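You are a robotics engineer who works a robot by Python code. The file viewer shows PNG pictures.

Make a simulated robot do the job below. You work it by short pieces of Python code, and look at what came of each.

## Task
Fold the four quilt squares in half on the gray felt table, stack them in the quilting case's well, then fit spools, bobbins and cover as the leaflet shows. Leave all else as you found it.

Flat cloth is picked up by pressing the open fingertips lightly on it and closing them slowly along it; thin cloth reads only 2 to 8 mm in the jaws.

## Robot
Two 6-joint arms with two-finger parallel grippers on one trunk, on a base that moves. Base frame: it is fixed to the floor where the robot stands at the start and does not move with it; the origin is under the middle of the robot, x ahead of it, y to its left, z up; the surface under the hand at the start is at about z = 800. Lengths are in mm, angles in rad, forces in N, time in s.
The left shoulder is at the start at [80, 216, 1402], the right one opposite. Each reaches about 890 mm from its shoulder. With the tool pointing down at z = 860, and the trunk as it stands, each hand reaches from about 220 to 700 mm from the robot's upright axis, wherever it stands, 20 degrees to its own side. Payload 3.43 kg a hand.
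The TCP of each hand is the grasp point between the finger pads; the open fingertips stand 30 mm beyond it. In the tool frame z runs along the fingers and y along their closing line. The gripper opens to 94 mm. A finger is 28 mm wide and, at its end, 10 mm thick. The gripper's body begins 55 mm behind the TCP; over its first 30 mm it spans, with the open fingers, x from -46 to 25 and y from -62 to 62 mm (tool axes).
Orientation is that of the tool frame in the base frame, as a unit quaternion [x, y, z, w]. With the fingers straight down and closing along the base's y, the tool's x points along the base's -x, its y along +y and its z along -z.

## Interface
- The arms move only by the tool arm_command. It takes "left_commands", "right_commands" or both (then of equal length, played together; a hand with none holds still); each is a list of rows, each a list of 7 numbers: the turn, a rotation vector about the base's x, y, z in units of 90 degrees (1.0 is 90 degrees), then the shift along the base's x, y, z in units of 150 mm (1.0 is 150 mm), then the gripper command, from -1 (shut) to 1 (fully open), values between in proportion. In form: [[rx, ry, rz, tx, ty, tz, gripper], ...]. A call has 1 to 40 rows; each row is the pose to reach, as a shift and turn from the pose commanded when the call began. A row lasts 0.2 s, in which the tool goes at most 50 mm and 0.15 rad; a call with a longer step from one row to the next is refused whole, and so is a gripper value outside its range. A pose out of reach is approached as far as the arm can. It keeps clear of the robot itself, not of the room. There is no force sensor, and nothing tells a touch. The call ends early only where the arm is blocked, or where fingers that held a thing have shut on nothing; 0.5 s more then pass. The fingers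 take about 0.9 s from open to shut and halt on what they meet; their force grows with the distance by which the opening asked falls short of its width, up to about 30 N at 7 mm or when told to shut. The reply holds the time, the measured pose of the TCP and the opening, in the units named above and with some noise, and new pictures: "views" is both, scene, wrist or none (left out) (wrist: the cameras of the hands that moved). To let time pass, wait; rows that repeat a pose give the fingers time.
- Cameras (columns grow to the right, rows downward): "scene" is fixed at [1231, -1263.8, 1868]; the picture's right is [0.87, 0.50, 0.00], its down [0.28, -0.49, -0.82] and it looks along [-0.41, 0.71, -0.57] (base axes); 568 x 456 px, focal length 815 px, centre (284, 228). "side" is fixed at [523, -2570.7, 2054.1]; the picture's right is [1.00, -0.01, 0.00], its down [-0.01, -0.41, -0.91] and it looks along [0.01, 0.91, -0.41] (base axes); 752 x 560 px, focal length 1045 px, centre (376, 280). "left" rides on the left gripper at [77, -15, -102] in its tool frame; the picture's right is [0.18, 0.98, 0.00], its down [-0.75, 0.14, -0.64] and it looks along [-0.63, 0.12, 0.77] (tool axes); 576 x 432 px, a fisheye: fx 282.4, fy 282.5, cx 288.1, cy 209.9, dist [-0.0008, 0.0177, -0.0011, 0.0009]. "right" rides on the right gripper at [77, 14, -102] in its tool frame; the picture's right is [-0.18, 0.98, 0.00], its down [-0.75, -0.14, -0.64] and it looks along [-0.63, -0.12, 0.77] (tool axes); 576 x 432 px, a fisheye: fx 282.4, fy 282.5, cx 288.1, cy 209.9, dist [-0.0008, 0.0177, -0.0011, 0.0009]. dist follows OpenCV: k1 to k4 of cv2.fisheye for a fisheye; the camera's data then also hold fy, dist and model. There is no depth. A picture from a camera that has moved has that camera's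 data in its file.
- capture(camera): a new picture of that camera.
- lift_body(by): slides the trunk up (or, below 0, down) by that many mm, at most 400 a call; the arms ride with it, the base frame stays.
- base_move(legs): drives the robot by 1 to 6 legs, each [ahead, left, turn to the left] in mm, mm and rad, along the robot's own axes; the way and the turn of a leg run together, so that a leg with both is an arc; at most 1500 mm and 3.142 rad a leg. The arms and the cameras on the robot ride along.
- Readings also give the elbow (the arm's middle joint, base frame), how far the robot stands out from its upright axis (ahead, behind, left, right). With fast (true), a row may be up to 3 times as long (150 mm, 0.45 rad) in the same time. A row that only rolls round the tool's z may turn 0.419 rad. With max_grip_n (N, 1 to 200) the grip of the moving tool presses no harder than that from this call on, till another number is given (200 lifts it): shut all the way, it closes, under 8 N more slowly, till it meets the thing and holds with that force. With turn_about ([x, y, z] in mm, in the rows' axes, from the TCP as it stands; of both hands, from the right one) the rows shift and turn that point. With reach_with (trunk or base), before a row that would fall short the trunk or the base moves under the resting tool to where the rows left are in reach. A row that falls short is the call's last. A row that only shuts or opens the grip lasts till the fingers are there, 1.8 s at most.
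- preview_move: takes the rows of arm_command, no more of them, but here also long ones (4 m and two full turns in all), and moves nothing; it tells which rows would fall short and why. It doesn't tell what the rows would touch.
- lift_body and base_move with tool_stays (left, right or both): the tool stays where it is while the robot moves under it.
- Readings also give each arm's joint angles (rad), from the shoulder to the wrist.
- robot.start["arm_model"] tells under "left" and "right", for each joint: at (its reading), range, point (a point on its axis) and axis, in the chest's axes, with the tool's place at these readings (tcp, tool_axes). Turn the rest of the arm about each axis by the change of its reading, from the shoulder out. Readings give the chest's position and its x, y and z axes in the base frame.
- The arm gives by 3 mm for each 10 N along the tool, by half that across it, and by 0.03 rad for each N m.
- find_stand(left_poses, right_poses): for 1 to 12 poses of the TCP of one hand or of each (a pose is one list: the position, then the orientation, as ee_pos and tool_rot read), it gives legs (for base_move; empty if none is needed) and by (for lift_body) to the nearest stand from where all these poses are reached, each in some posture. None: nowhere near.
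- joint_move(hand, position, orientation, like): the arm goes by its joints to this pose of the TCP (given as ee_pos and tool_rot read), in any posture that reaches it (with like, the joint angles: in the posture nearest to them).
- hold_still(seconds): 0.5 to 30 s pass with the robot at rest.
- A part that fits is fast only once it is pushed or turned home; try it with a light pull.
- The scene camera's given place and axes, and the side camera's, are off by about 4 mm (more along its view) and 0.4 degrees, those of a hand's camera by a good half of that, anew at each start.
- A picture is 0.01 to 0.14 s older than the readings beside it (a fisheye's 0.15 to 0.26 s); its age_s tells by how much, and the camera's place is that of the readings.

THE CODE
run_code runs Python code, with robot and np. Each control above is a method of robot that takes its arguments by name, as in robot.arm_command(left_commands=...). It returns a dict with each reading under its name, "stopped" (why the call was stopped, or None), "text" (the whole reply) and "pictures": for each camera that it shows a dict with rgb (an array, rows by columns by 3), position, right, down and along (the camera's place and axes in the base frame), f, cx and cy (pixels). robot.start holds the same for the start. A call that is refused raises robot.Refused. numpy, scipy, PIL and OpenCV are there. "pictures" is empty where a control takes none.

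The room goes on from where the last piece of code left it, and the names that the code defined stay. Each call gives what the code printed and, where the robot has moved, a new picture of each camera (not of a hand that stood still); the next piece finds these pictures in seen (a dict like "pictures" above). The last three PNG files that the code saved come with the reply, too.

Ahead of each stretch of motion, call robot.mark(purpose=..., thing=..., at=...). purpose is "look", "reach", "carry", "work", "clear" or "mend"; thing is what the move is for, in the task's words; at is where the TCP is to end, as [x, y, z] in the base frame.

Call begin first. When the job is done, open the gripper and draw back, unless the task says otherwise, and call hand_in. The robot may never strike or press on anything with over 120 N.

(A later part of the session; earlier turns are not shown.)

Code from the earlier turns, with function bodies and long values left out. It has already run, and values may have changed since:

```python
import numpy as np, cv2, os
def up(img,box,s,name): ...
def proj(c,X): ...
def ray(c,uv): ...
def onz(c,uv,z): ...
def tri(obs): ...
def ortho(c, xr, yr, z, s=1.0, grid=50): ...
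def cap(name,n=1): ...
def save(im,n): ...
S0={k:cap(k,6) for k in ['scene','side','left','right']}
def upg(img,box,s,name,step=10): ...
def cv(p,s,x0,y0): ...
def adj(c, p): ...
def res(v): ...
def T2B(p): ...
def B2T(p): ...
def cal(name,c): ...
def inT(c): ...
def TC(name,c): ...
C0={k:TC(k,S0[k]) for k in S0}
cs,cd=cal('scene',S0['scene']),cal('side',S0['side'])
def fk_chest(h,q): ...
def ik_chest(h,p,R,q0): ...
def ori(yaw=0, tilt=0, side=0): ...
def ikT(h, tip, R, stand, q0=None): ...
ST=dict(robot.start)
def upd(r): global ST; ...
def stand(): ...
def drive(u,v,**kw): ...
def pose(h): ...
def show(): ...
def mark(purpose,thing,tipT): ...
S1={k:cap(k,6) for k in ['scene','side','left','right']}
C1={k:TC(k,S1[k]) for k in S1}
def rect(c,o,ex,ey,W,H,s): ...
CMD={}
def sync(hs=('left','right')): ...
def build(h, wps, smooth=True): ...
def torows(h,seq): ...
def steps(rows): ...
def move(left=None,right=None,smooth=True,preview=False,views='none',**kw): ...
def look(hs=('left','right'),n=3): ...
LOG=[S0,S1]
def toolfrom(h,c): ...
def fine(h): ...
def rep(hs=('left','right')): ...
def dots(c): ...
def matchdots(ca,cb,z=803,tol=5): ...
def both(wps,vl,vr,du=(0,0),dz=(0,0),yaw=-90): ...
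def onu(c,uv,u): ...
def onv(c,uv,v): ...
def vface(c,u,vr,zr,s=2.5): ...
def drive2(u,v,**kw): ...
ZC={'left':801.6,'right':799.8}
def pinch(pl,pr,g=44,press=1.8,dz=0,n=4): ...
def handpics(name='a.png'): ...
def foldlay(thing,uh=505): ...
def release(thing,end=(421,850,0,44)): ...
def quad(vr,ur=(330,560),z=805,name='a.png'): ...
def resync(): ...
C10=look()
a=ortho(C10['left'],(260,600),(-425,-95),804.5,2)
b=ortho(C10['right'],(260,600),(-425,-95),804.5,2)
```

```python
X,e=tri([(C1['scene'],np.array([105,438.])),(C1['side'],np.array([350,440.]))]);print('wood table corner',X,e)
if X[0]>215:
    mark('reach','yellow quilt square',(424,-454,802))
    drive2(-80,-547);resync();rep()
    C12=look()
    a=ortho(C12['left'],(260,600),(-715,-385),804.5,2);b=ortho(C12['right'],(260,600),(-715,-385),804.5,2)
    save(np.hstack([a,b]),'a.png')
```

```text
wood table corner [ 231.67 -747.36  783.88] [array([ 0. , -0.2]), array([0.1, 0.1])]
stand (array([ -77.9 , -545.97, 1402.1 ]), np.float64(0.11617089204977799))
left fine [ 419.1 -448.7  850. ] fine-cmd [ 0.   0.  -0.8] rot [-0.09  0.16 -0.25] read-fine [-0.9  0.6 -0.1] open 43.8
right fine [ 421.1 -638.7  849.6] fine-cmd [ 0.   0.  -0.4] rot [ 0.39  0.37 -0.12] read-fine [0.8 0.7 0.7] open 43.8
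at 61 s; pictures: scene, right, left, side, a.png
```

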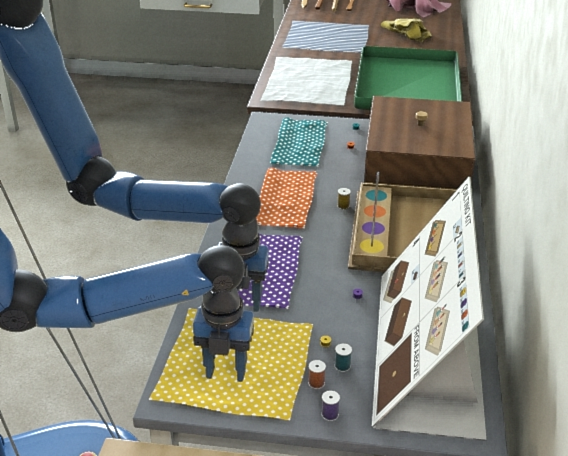

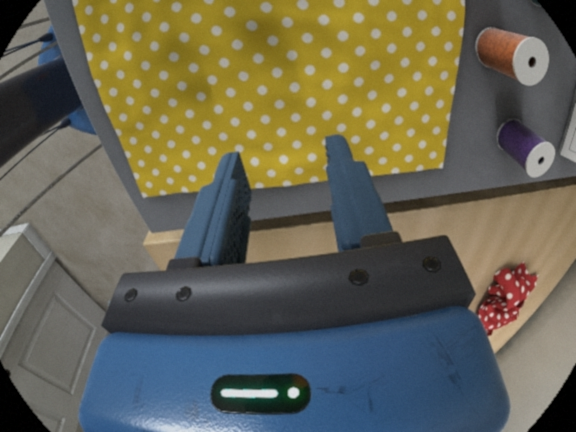

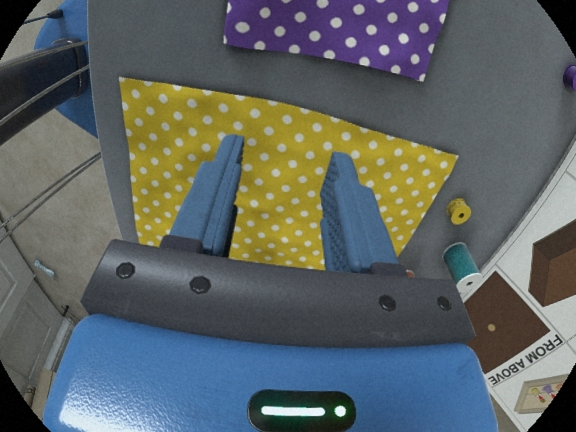

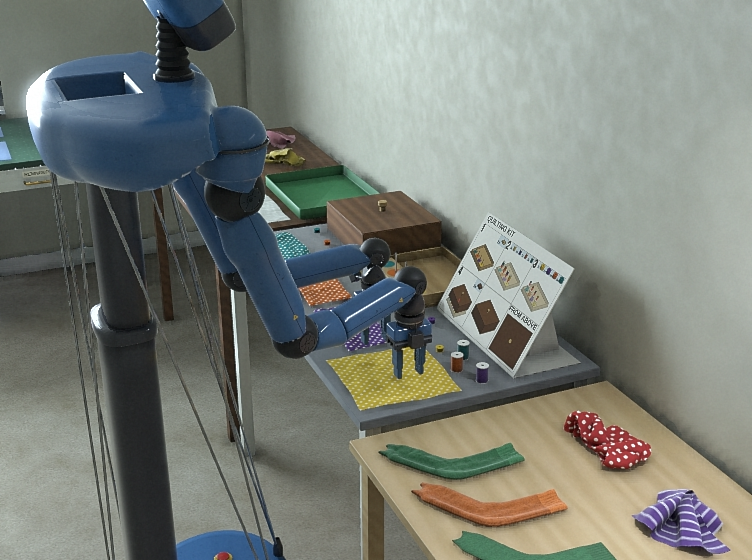

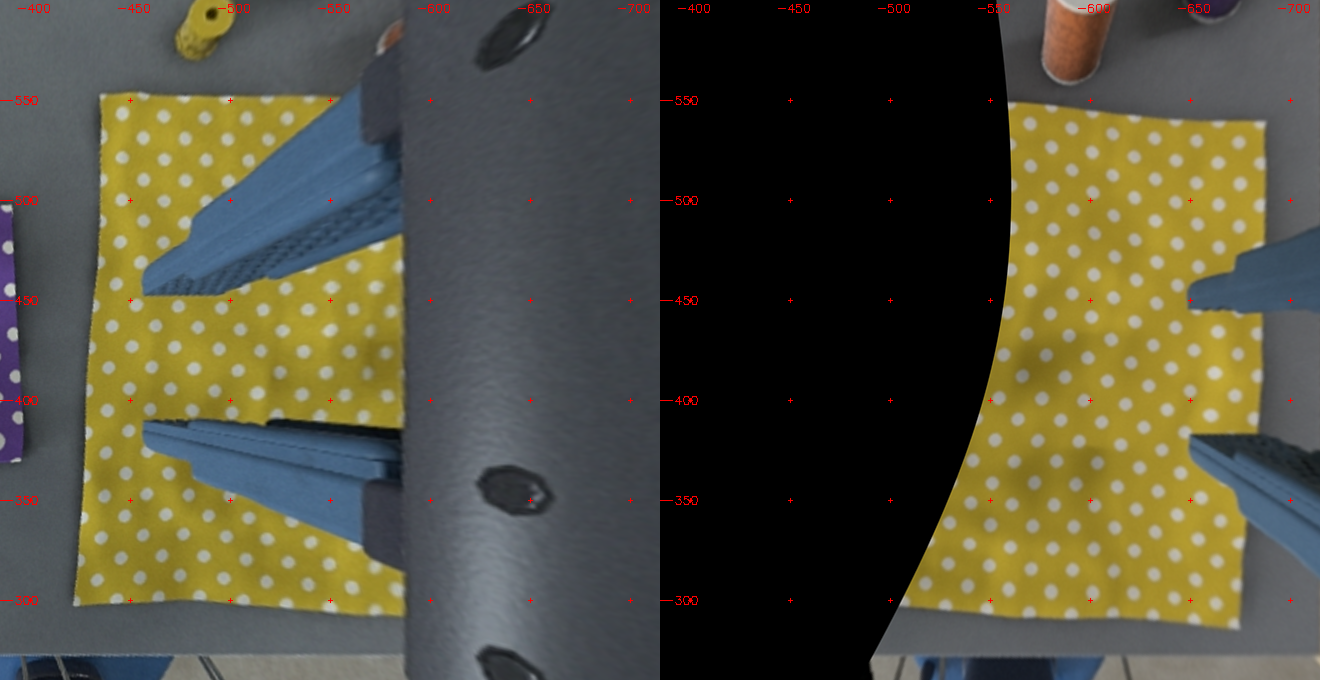

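```python
pinch((425.5,-462),(414,-652))
if min(ST['left_opening'],ST['right_opening'])>1.2:
    foldlay('yellow quilt square')
    if min(ST['left_opening'],ST['right_opening'])>1: release('yellow quilt square',end=(382,850,0,40))
C13=quad((-715,-385))
```

```text
left cmd [ 425.5 -462.   799.3] meas-cmd [-0.   2.9  2.1] rot err [-0.41  0.01 -0.56] open 2.0
right cmd [ 414.  -652.   797.5] meas-cmd [1. 3. 3.] rot err [ 0.19  0.12 -0.14] open 1.8
left fine [ 426.2 -459.9  801.6] fine-cmd [0.7 2.1 2.3] rot [-0.39  0.08 -0.39] read-fine [-0.7  0.7 -0.2] open 2.0
right fine [ 414.  -649.7  799.8] fine-cmd [0.  2.3 2.3] rot [ 0.19  0.21 -0.22] read-fine [1.  0.6 0.7] open 1.8
took 5.400000000000006
left cmd [ 386.  -461.8  814.8] meas-cmd [-0.9  3.8  0.1] rot err [ 0.1   0.35 -0.39] open 1.8
right cmd [ 386.  -652.2  813.5] meas-cmd [0.2 3.2 0.7] rot err [ 0.4   0.34 -0.01] open 1.8
left fine [ 385.9 -458.5  815.3] fine-cmd [-0.1  3.3  0.5] rot [-0.05  0.35 -0.2 ] read-fine [-0.8  0.5 -0.4] open 1.8
right fine [ 385.4 -649.5  813.3] fine-cmd [-0.6  2.7 -0.2] rot [0.48 0.4  0.07] read-fine [0.8 0.5 0.9] open 1.8
left cmd [ 382.  -461.8  850.8] meas-cmd [-0.7  3.5 -0.5] rot err [-0.22  0.13 -0.49] open 40.8
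right cmd [ 382.  -652.2  850. ] meas-cmd [0.3 4.  0.5] rot err [ 0.22  0.29 -0.08] open 40.8
left fine [ 382.3 -458.8  850.6] fine-cmd [ 0.3  3.  -0.2] rot [-0.22  0.12 -0.29] read-fine [-0.9  0.5 -0.3] open 40.8
right fine [ 381.7 -648.8  849.7] fine-cmd [-0.3  3.4 -0.3] rot [ 0.22  0.3  -0.09] read-fine [0.7 0.6 0.8] open 40.8
at 76 s; pictures: scene, right, left, side, a.png
```

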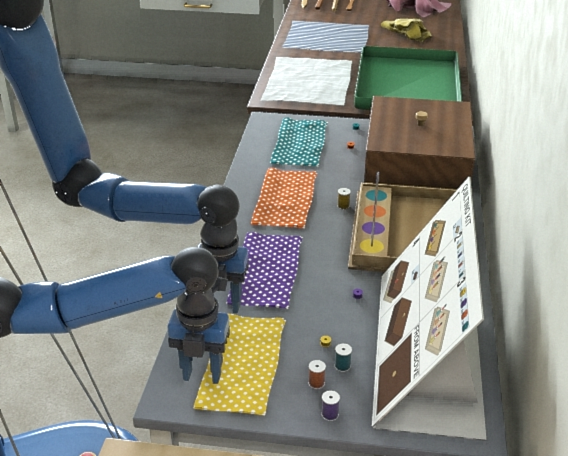

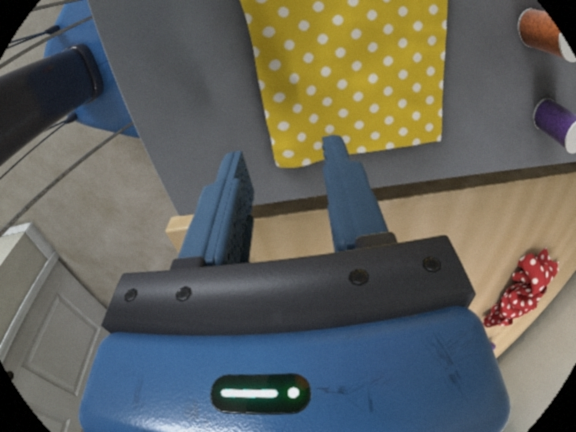

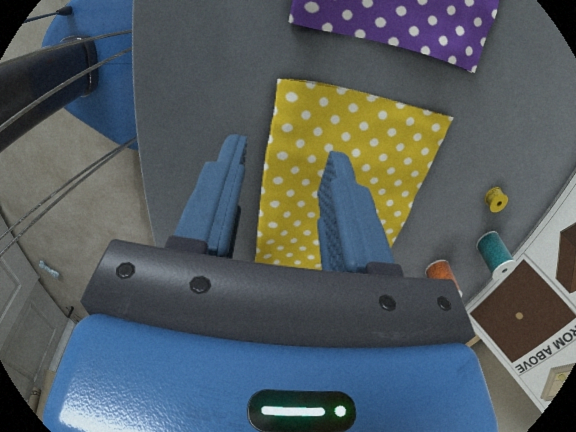

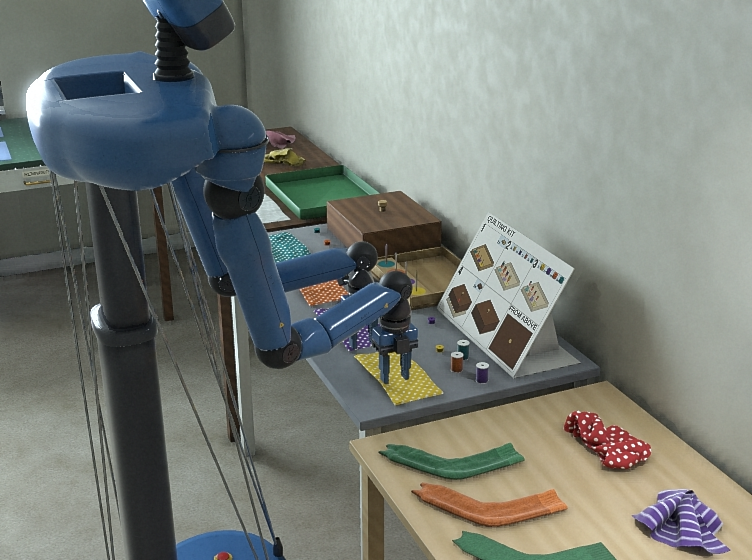

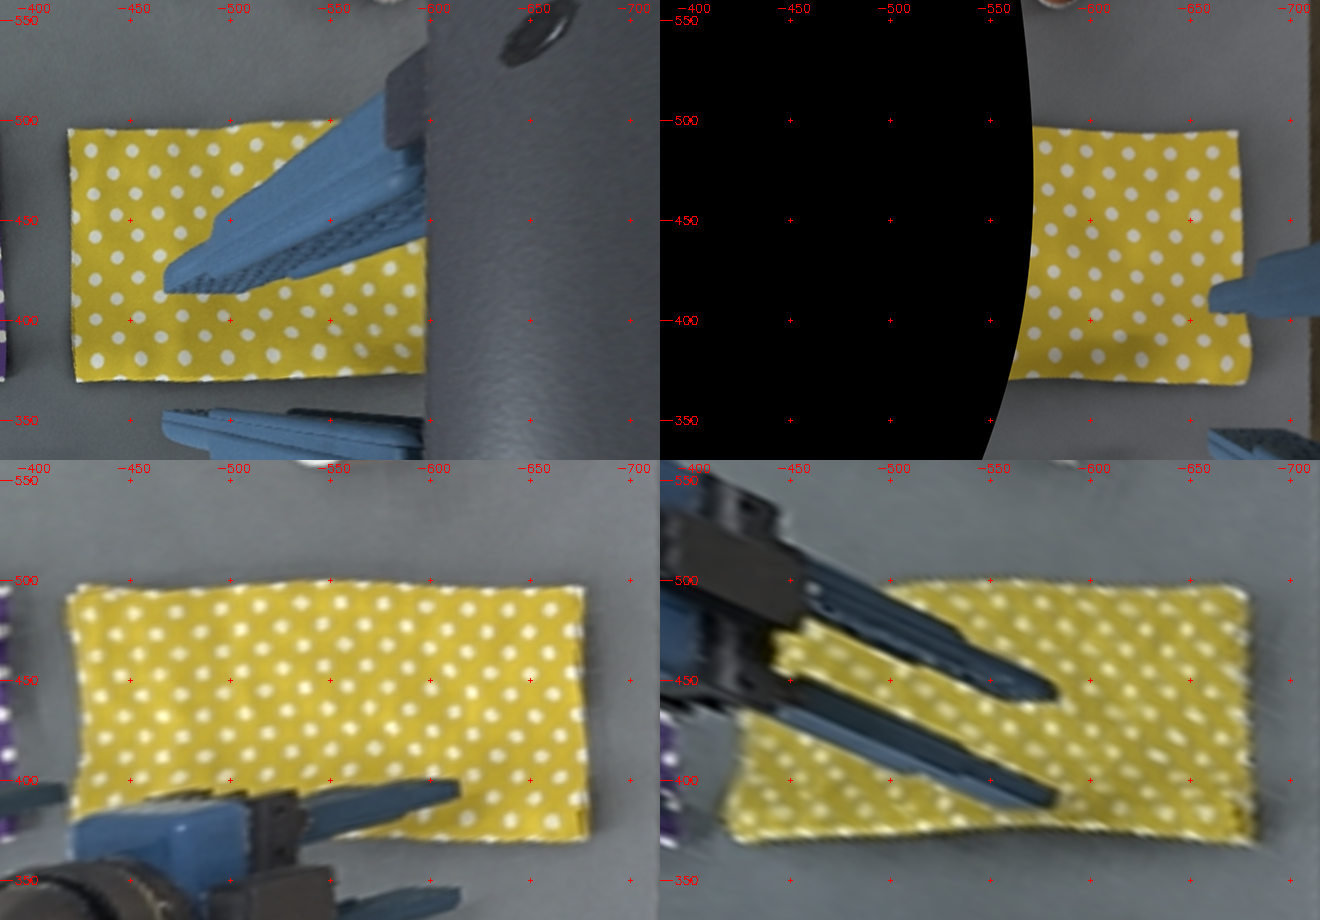

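```python
upg(S1['side']['rgb'],(315,180,475,320),8,'a.png')
upg(S1['scene']['rgb'],(335,85,485,280),6,'b.png')
upg(S0['left']['rgb'],(110,20,430,280),4,'c.png')
```

```text
at 76 s; pictures: a.png, b.png, c.png
```

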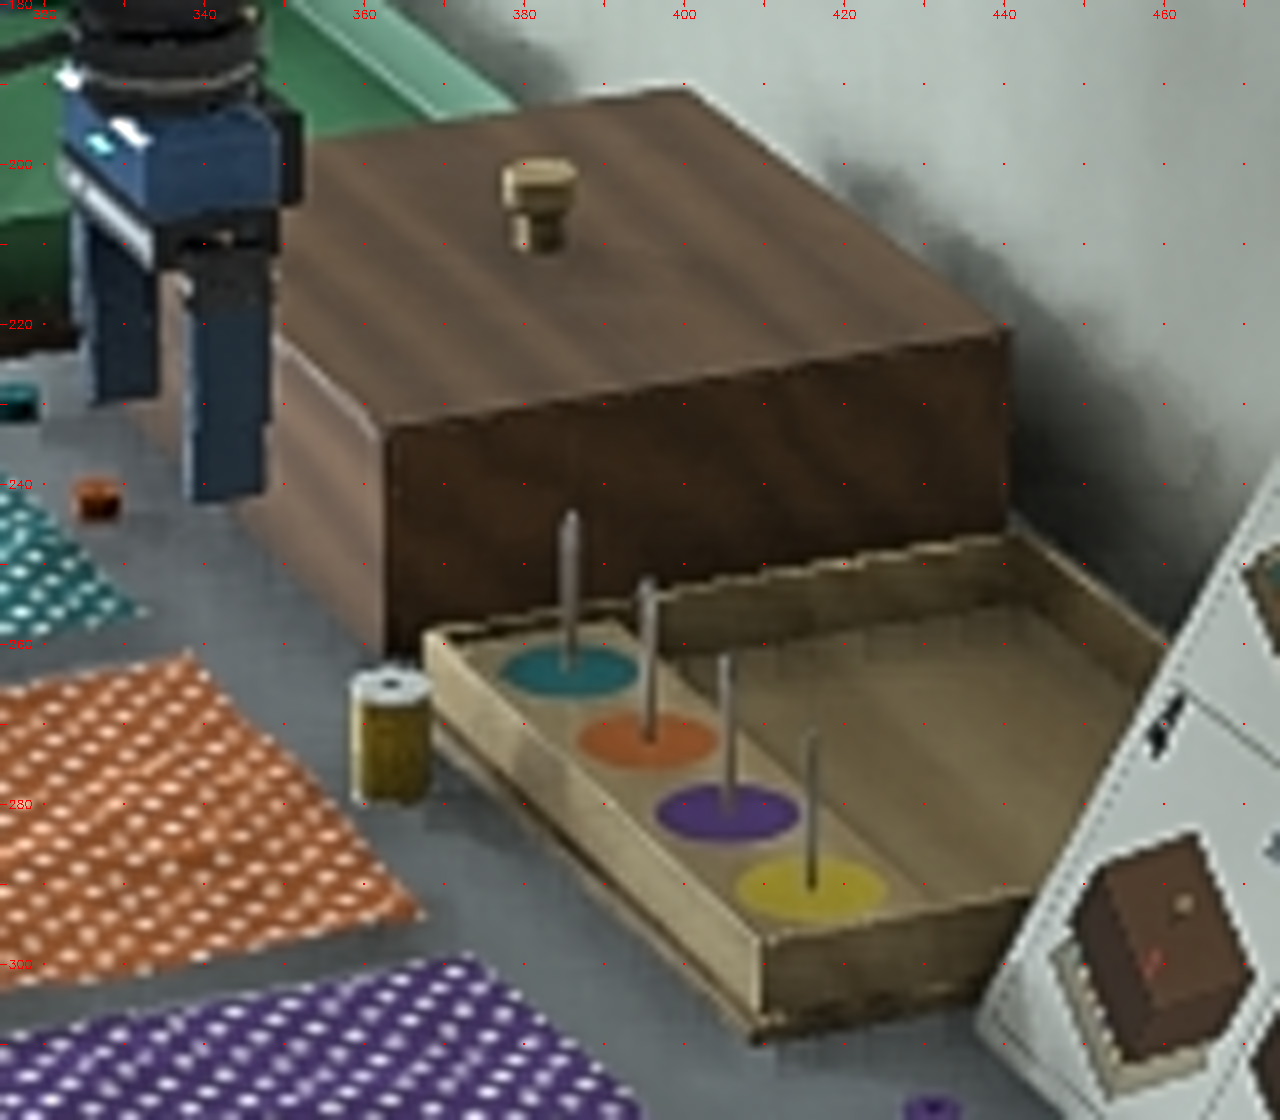

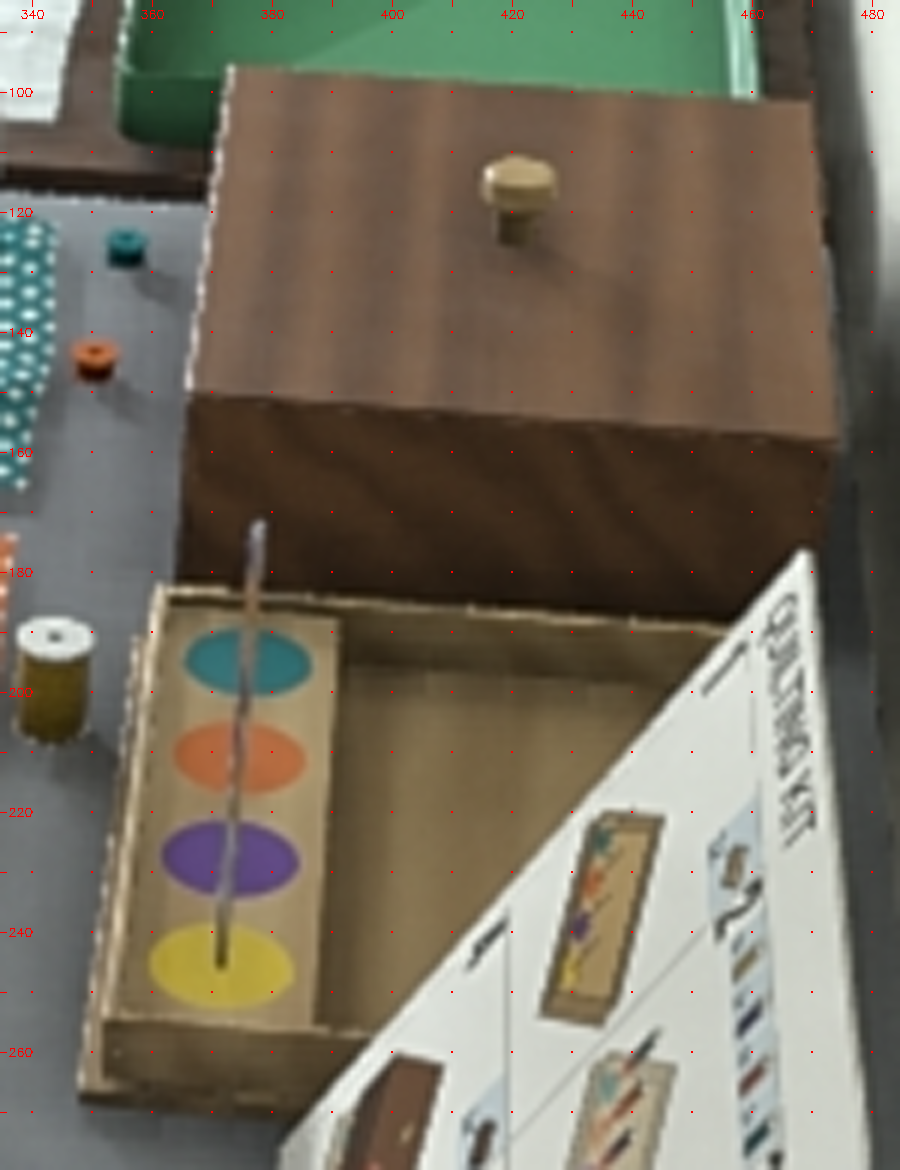

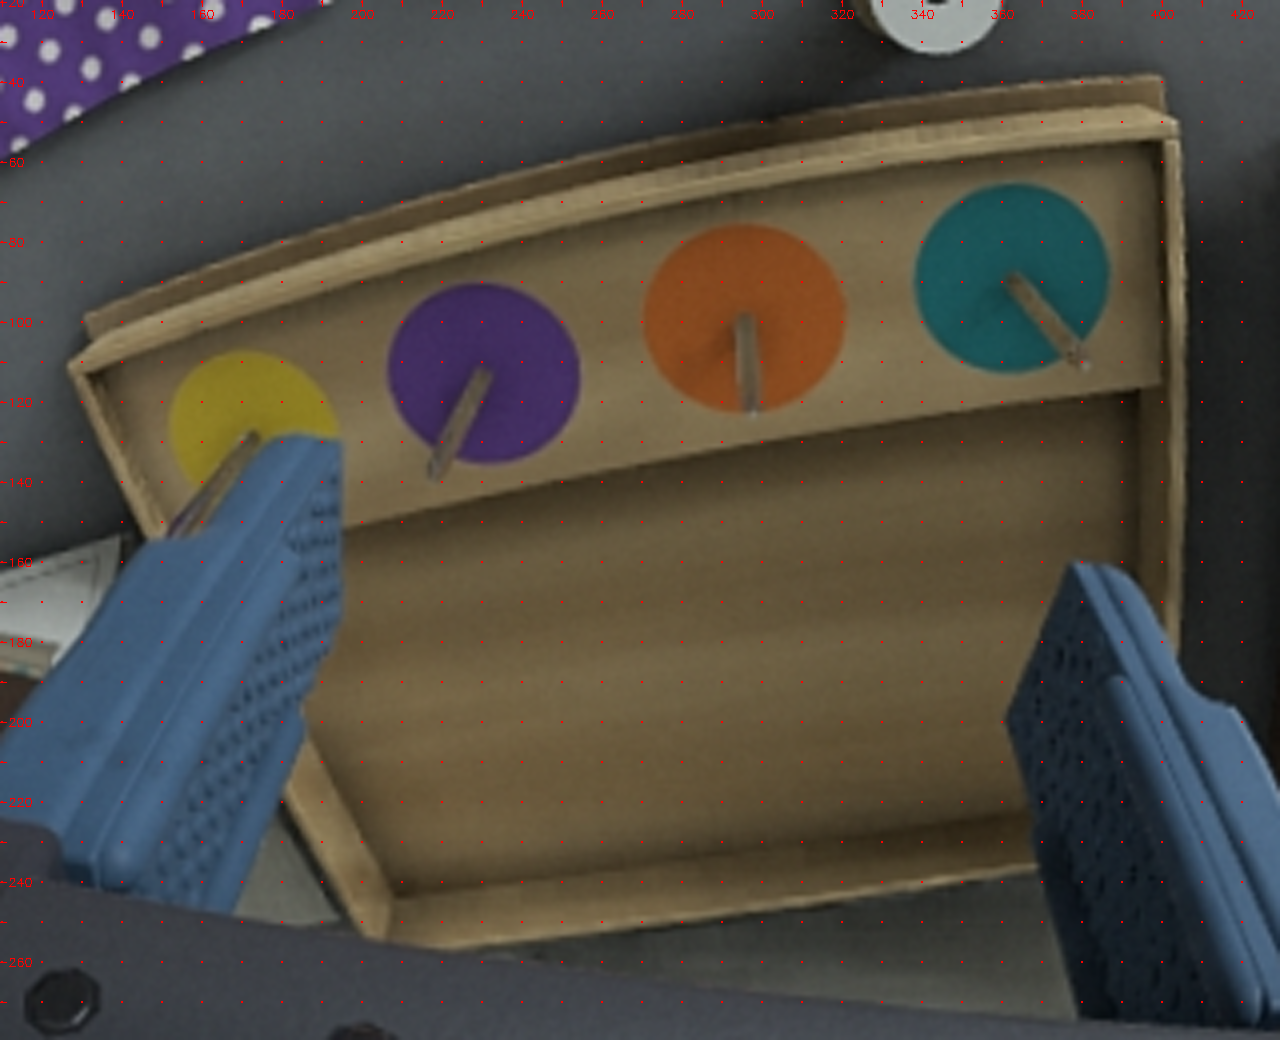

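```python
fs=lambda p:(C1['side'],cv(p,8,315,180));fc=lambda p:(C1['scene'],cv(p,6,335,85));fl=lambda p:(C0['left'],cv(p,4,110,20))
Q={'rim near-right':[fs((760,938)),fc((104,1017)),fl((68,364))],
'rim near-left':[fs((425,632)),fc((156,586)),fl((1178,121))],
'ledge near-right':[fs((750,1030)),fc((80,1087)),fl((83,318))],
'ledge near-left':[fc((134,636)),fl((1162,75))],
'rack far-left':[fs((615,620)),fc((339,620)),fl((1160,385))],
'peg T top':[fs((571,511)),fc((258,521)),fl((1087,366))],
'peg O top':[fs((647,578)),fl((754,414))],'peg P top':[fs((724,652)),fl((432,478))],
'cov top NR':[fs((383,432)),fc((189,393)),(C0['left'],cv((932,304),4.5,280,0))],
'cov top FR':[fs((1012,328)),fc((838,441))],'cov top FL':[fs((683,87)),fc((811,101))],
'knob top':[fs((541,170)),fc((520,172))]}
for k,o in Q.items():
    X,e=tri(o);print(k,X.round(1),np.abs(e).max())
for z in (838,840): print('rim far-left',onz(*fs((1010,532)),z),'rim far-right inner',onz(*fl((388,940)),z))
for z in (805,807,809): print(z,'floor far-right',onz(*fl((393,893)),z),'floor far',onz(*fl((1025,810)),z),'floor left',onz(*fl((1138,450)),z),'far-left',onz(*fs((1010,603)),z))
print('rack edge',onz(*fl((345,531)),831),onz(*fl((1160,385)),831))
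print('cover NL',onz(*fc((228,66)),900),'cover bottom NR',onz(C0['left'],cv((713,215),4.5,280,0),799.5))
print('leaflet corner',tri([fs((977,1025)),fl((121,535))]))
```

```text
rim near-right [ 613.6 -229.4  838.1] 0.6
rim near-left [613.4  69.1 836.5] 0.7
ledge near-right [ 606.7 -237.   809.8] 0.2
ledge near-left [605.5  76.5 807.1] 0.6
rack far-left [687.8  63.3 830.9] 0.4
peg T top [652.8  24.1 896.1] 0.7
peg O top [652.8 -45.7 896.1] 0.5
peg P top [ 652.  -115.7  895.2] 1.3
cov top NR [619.9 126.6 894.6] 0.5
cov top FR [878.9 117.3 899.2] 0.4
cov top FL [883.  437.1 895. ] 0.1
knob top [749.3 275.5 930.4] 0.2
rim far-left [854.65  67.63 838.  ] rim far-right inner [ 853.04 -221.33  838.  ]
rim far-left [852.46  63.28 840.  ] rim far-right inner [ 850.94 -219.99  840.  ]
805 floor far-right [ 860.32 -229.48  805.  ] floor far [864.28  23.95 805.  ] floor left [720.71  65.31 805.  ] far-left [859.07  74.96 805.  ]
807 floor far-right [ 858.4  -228.22  807.  ] floor far [862.33  23.56 807.  ] floor left [719.7   64.66 807.  ] far-left [856.94  70.71 807.  ]
809 floor far-right [ 856.47 -226.97  809.  ] floor far [860.38  23.17 809.  ] floor left [718.68  64.   809.  ] far-left [854.8   66.47 809.  ]
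rack edge [ 689.26 -170.74  831.  ] [688.26  63.55 831.  ]
cover NL [619.15 425.94 900.  ] cover bottom NR [619.37 126.44 799.5 ]
leaflet corner (array([ 680.73, -260.88,  807.39]), [array([-0.1,  0.1]), array([0. , 0.3])])
at 76 s; pictures: none, as the robot has not moved
```

```python
print('anchor FR',tri([(cs,np.array([137.5,399])),(cd,np.array([230.5,504]))])[0],'FL',onz(cd,np.array([264,450]),310))
a=upg(LOG[-1]['left']['rgb'],(250,10,470,130),6,None,step=50);b=upg(LOG[-1]['scene']['rgb'],(180,385,290,425),12,None,step=50)
save(np.vstack([a,b]),'a.png')
for su,z in [(80,1402),(100,1402),(80,1370),(70,1350)]:
    print(su,z)
    for nm,tip,t in [('pick',(380,95,802),0),('lift',(su+450,95,955),15),('over',(650,95,1035),20),('hang',(838,95,942),22),('mid',(765,95,890),10),('end',(725,95,816),0)]:
        q,e,pts=ikT('left',tip,ori(-90,t),(su,0,z));print('  ',nm,q,round(e,1))
```

```text
anchor FR [ 152.14 -165.56  295.41] FL [227.09  77.73 310.  ]
80 1402
   pick [-0.5  -0.29  0.    1.95  0.   -1.66 -1.07] 0.0
   lift [-0.37  0.02  0.    2.12 -0.1  -1.9  -1.24] 0.0
   over [-0.29  0.36  0.    1.92 -0.1  -1.94 -1.34] 0.0
   hang [-0.2   0.79  0.    0.86 -0.08 -1.27 -1.36] 0.0
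   mid [-0.21  0.69  0.    0.92 -0.04 -1.44 -1.36] 0.0
   end [-0.21  0.78  0.    0.52  0.   -1.3  -1.36] 0.0
100 1402
   pick [-0.54 -0.34  0.    1.99  0.   -1.65 -1.03] 0.0
   lift [-0.37  0.02  0.    2.12 -0.1  -1.9  -1.24] 0.0
   over [-0.3   0.32  0.    1.99 -0.11 -1.97 -1.33] 0.0
   hang [-0.21  0.71  0.    1.01 -0.08 -1.34 -1.36] 0.0
   mid [-0.22  0.61  0.    1.06 -0.04 -1.5  -1.35] 0.0
   end [-0.22  0.66  0.    0.75  0.   -1.41 -1.35] 0.0
80 1370
   pick [-0.5  -0.29  0.    2.05  0.   -1.76 -1.07] 0.0
   lift [-0.37  0.07  0.    2.18 -0.1  -2.   -1.25] 0.0
   over [-0.29  0.4   0.    1.96 -0.11 -2.01 -1.35] 4.9
   hang [-0.2   0.79  0.    0.96 -0.08 -1.37 -1.37] 0.0
   mid [-0.21  0.68  0.    1.03 -0.04 -1.54 -1.36] 0.0
   end [-0.21  0.72  0.    0.75  0.   -1.46 -1.36] 0.0
70 1350
   pick [-0.48 -0.26  0.    2.09  0.   -1.83 -1.09] 0.0
   lift [-0.37  0.07  0.    2.22 -0.11 -2.01 -1.26] 10.0
   over [-0.28  0.44  0.    1.95 -0.11 -2.01 -1.36] 11.9
   hang [-0.2   0.84  0.    0.93 -0.08 -1.39 -1.37] 0.0
   mid [-0.21  0.72  0.    1.02 -0.04 -1.57 -1.37] 0.0
   end [-0.21  0.75  0.    0.75  0.   -1.5  -1.36] 0.0
at 76 s; pictures: a.png
```

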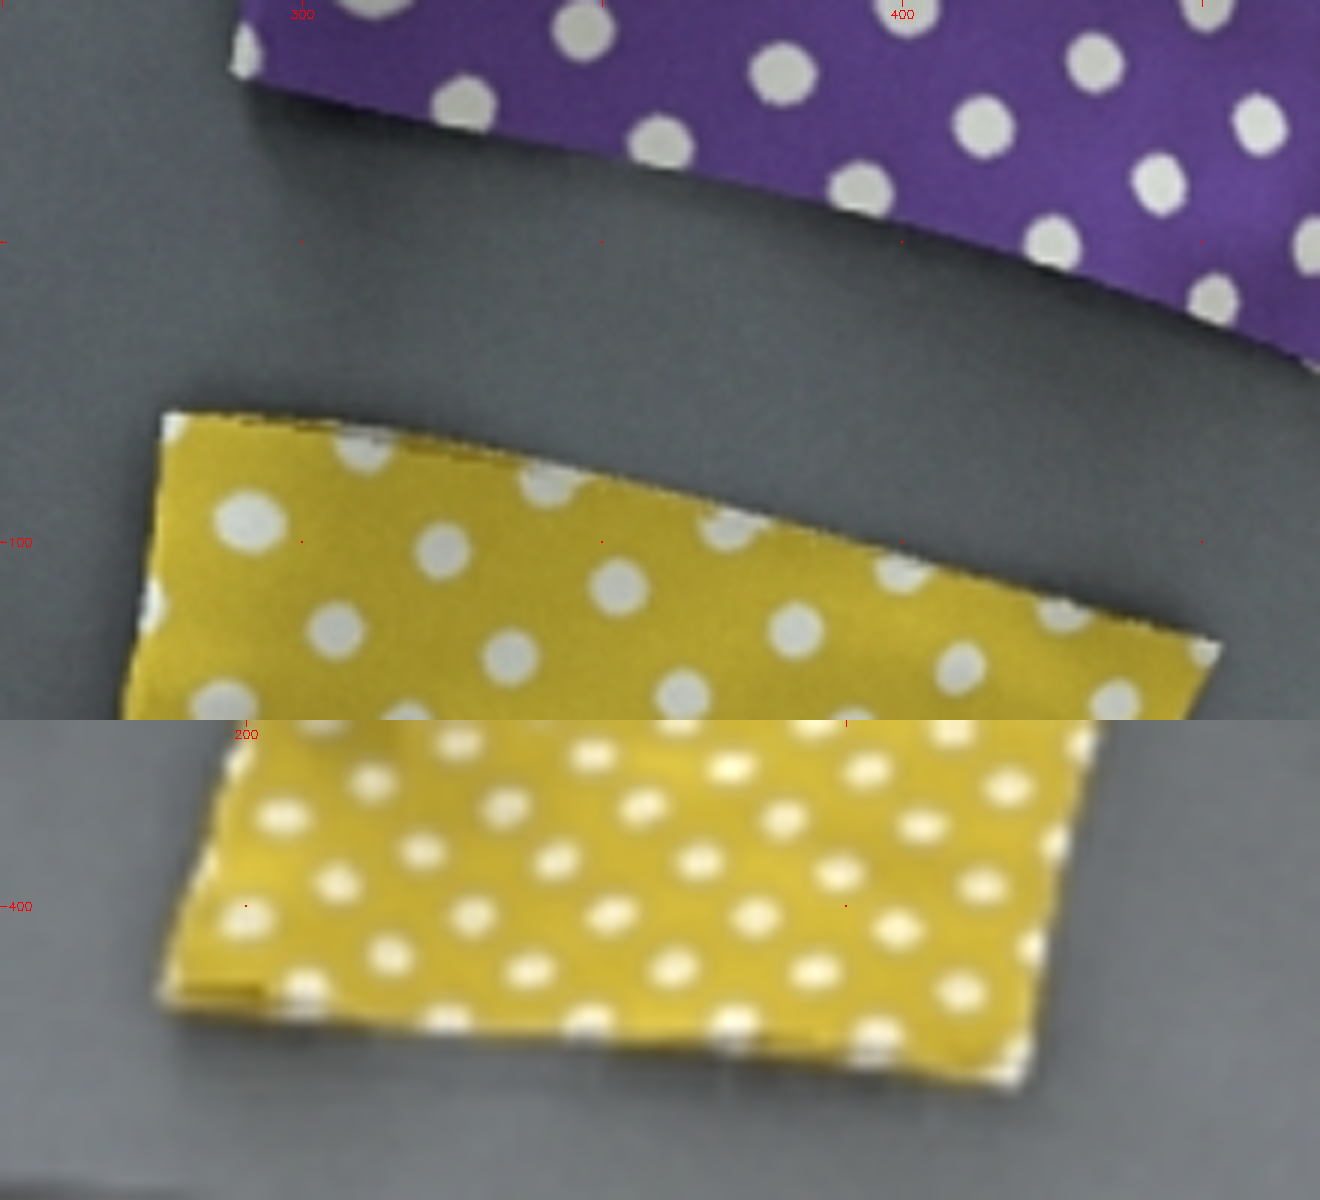

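```python
def pinch2(pl,pr,g=30,gap=3,press=1.8,dz=0.5,tilt=2,n=4):
    # pl, pr: points on the crease
    yaw=-90-np.degrees(np.arctan2(pl[0]-pr[0],pl[1]-pr[1]));R=ori(yaw,tilt);W={}
    for h,p in(('left',pl),('right',pr)):
        z=ZC[h]+dz;u=p[0]-gap+g/2
        W[h]=[((u,p[1],z+10),R,g,n),((u,p[1],z-press+0.5),R,g,2),((u,p[1],z-press+0.3),R,g,1),((u,p[1],z-press-0.5),R,0,6),(None,R,0,1)]
    move(W['left'],W['right']);rep()
resync()
mark('reach','folded yellow quilt square',(381,-455,802))
pinch2((369.5,-455),(368.5,-645))
C14=look(('left','right','scene'))
a=upg(LOG[-1]['left']['rgb'],(230,60,510,200),5,None,step=50);b=upg(LOG[-1]['right']['rgb'],(200,60,480,200),5,None,step=50)
save(np.vstack([a,b]),'a.png')
upg(LOG[-1]['scene']['rgb'],(170,310,300,425),8,'b.png',step=50)
```

```text
left cmd [ 381.5 -455.   799.8] meas-cmd [-2.8  0.3  3.1] rot err [-0.33 -0.16 -0.51] open 6.0
right cmd [ 380.5 -645.   798. ] meas-cmd [-0.7  1.   3.8] rot err [ 0.23  0.22 -0.25] open 7.0
left fine [ 379.6 -455.5  803.2] fine-cmd [-1.9 -0.5  3.4] rot [-0.33 -0.03 -0.28] read-fine [-0.8  0.7 -0.3] open 6.0
right fine [ 379.1 -644.5  801. ] fine-cmd [-1.4  0.5  3. ] rot [ 0.24  0.2  -0.3 ] read-fine [0.7 0.5 0.8] open 7.0
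at 86 s; pictures: scene, right, left, side, a.png, b.png
```

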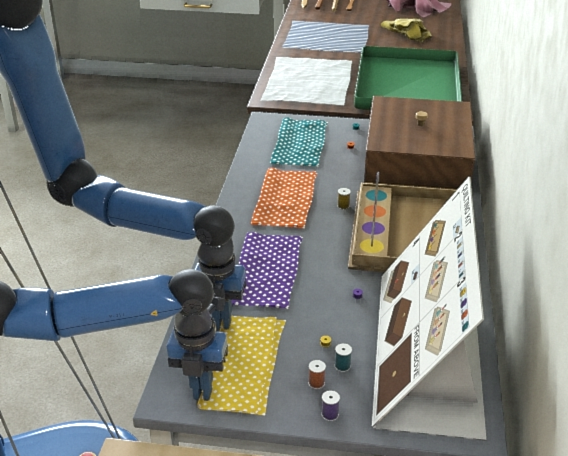

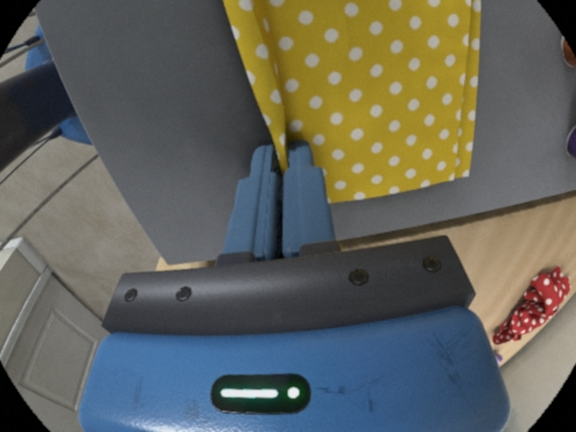

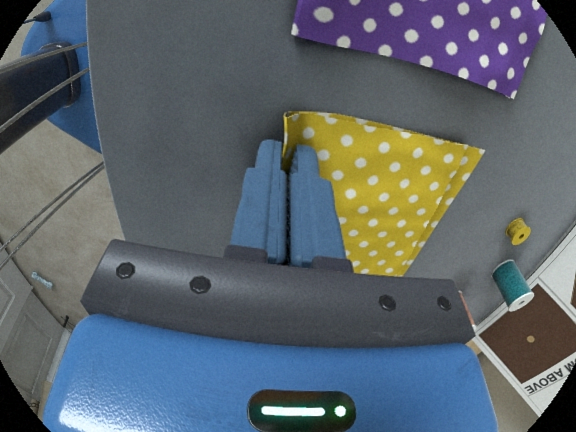

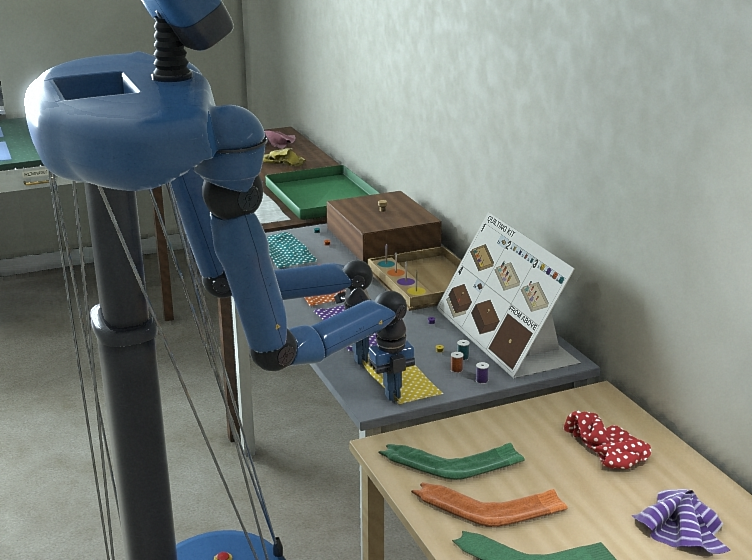

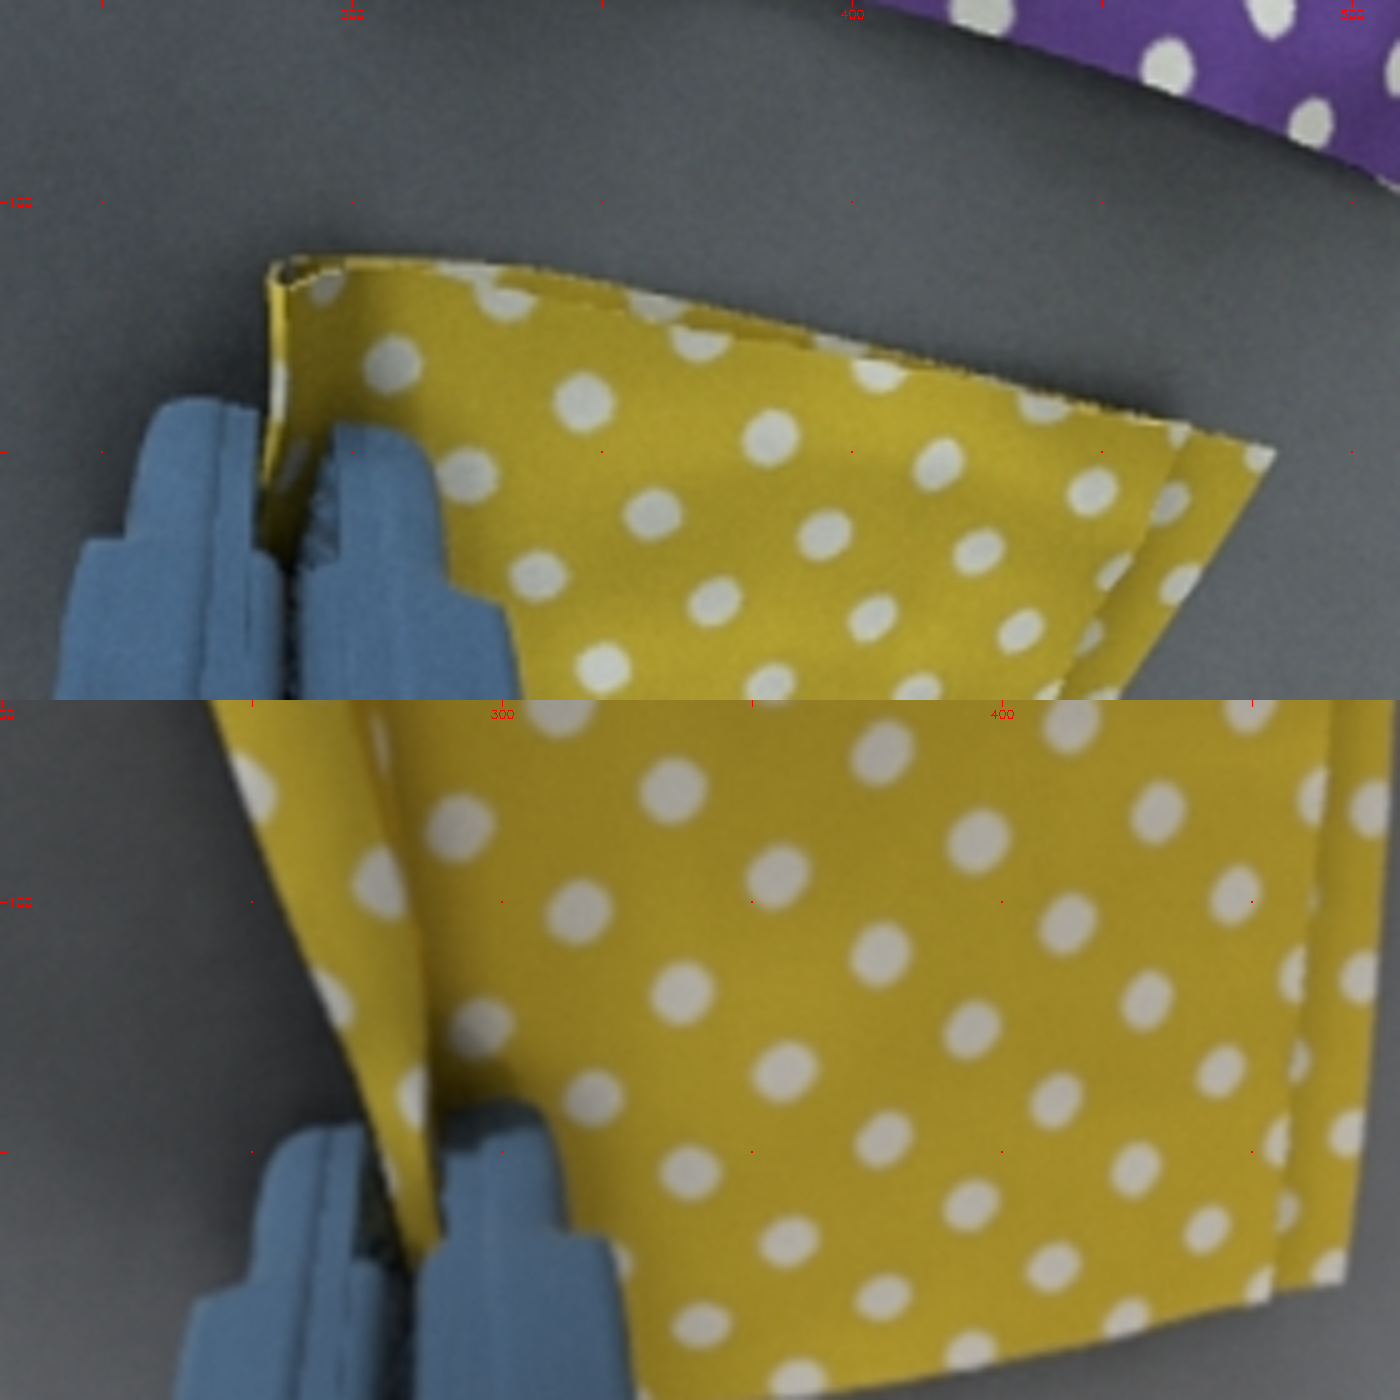

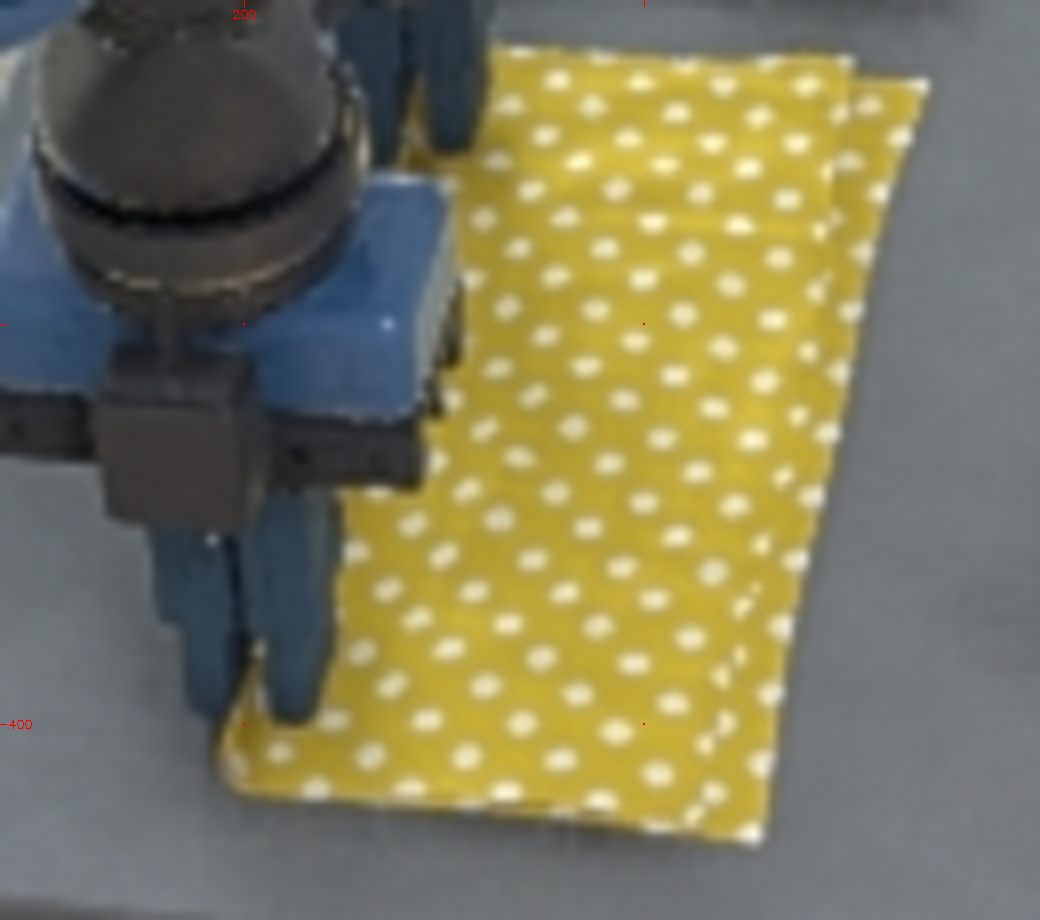

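```python
mark('carry','folded yellow quilt square',(725,14,816))
def rel(h,d,R=None,g=None,n=1): return (CMD[h][0]+np.array(d,float),R,g,n)
move([rel('left',(0,0,5),n=2),rel('left',(6,0,35),n=3)],[rel('right',(0,0,5),n=2),rel('right',(6,0,35),n=3)]);rep()
C15=look(('left','right','scene'))
a=upg(LOG[-1]['left']['rgb'],(230,60,510,200),5,None,step=50);b=upg(LOG[-1]['right']['rgb'],(200,60,480,200),5,None,step=50)
save(np.vstack([a,b]),'a.png')
upg(LOG[-1]['scene']['rgb'],(170,290,300,425),7,'b.png',step=50)
```

```text
left cmd [ 387.5 -455.   834.8] meas-cmd [-1.1  1.2 -0.4] rot err [-0.31 -0.   -0.35] open 2.0
right cmd [ 386.5 -645.   833. ] meas-cmd [0.6 0.  0.8] rot err [ 0.33  0.28 -0.25] open 2.0
left fine [ 387.3 -454.6  834.7] fine-cmd [-0.2  0.4 -0.1] rot [-0.35  0.06 -0.26] read-fine [-0.9  0.8 -0.3] open 2.0
right fine [ 386.4 -645.7  833. ] fine-cmd [-0.1 -0.7  0. ] rot [ 0.31  0.33 -0.24] read-fine [0.7 0.7 0.8] open 2.0
at 87 s; pictures: scene, right, left, side, a.png, b.png
```

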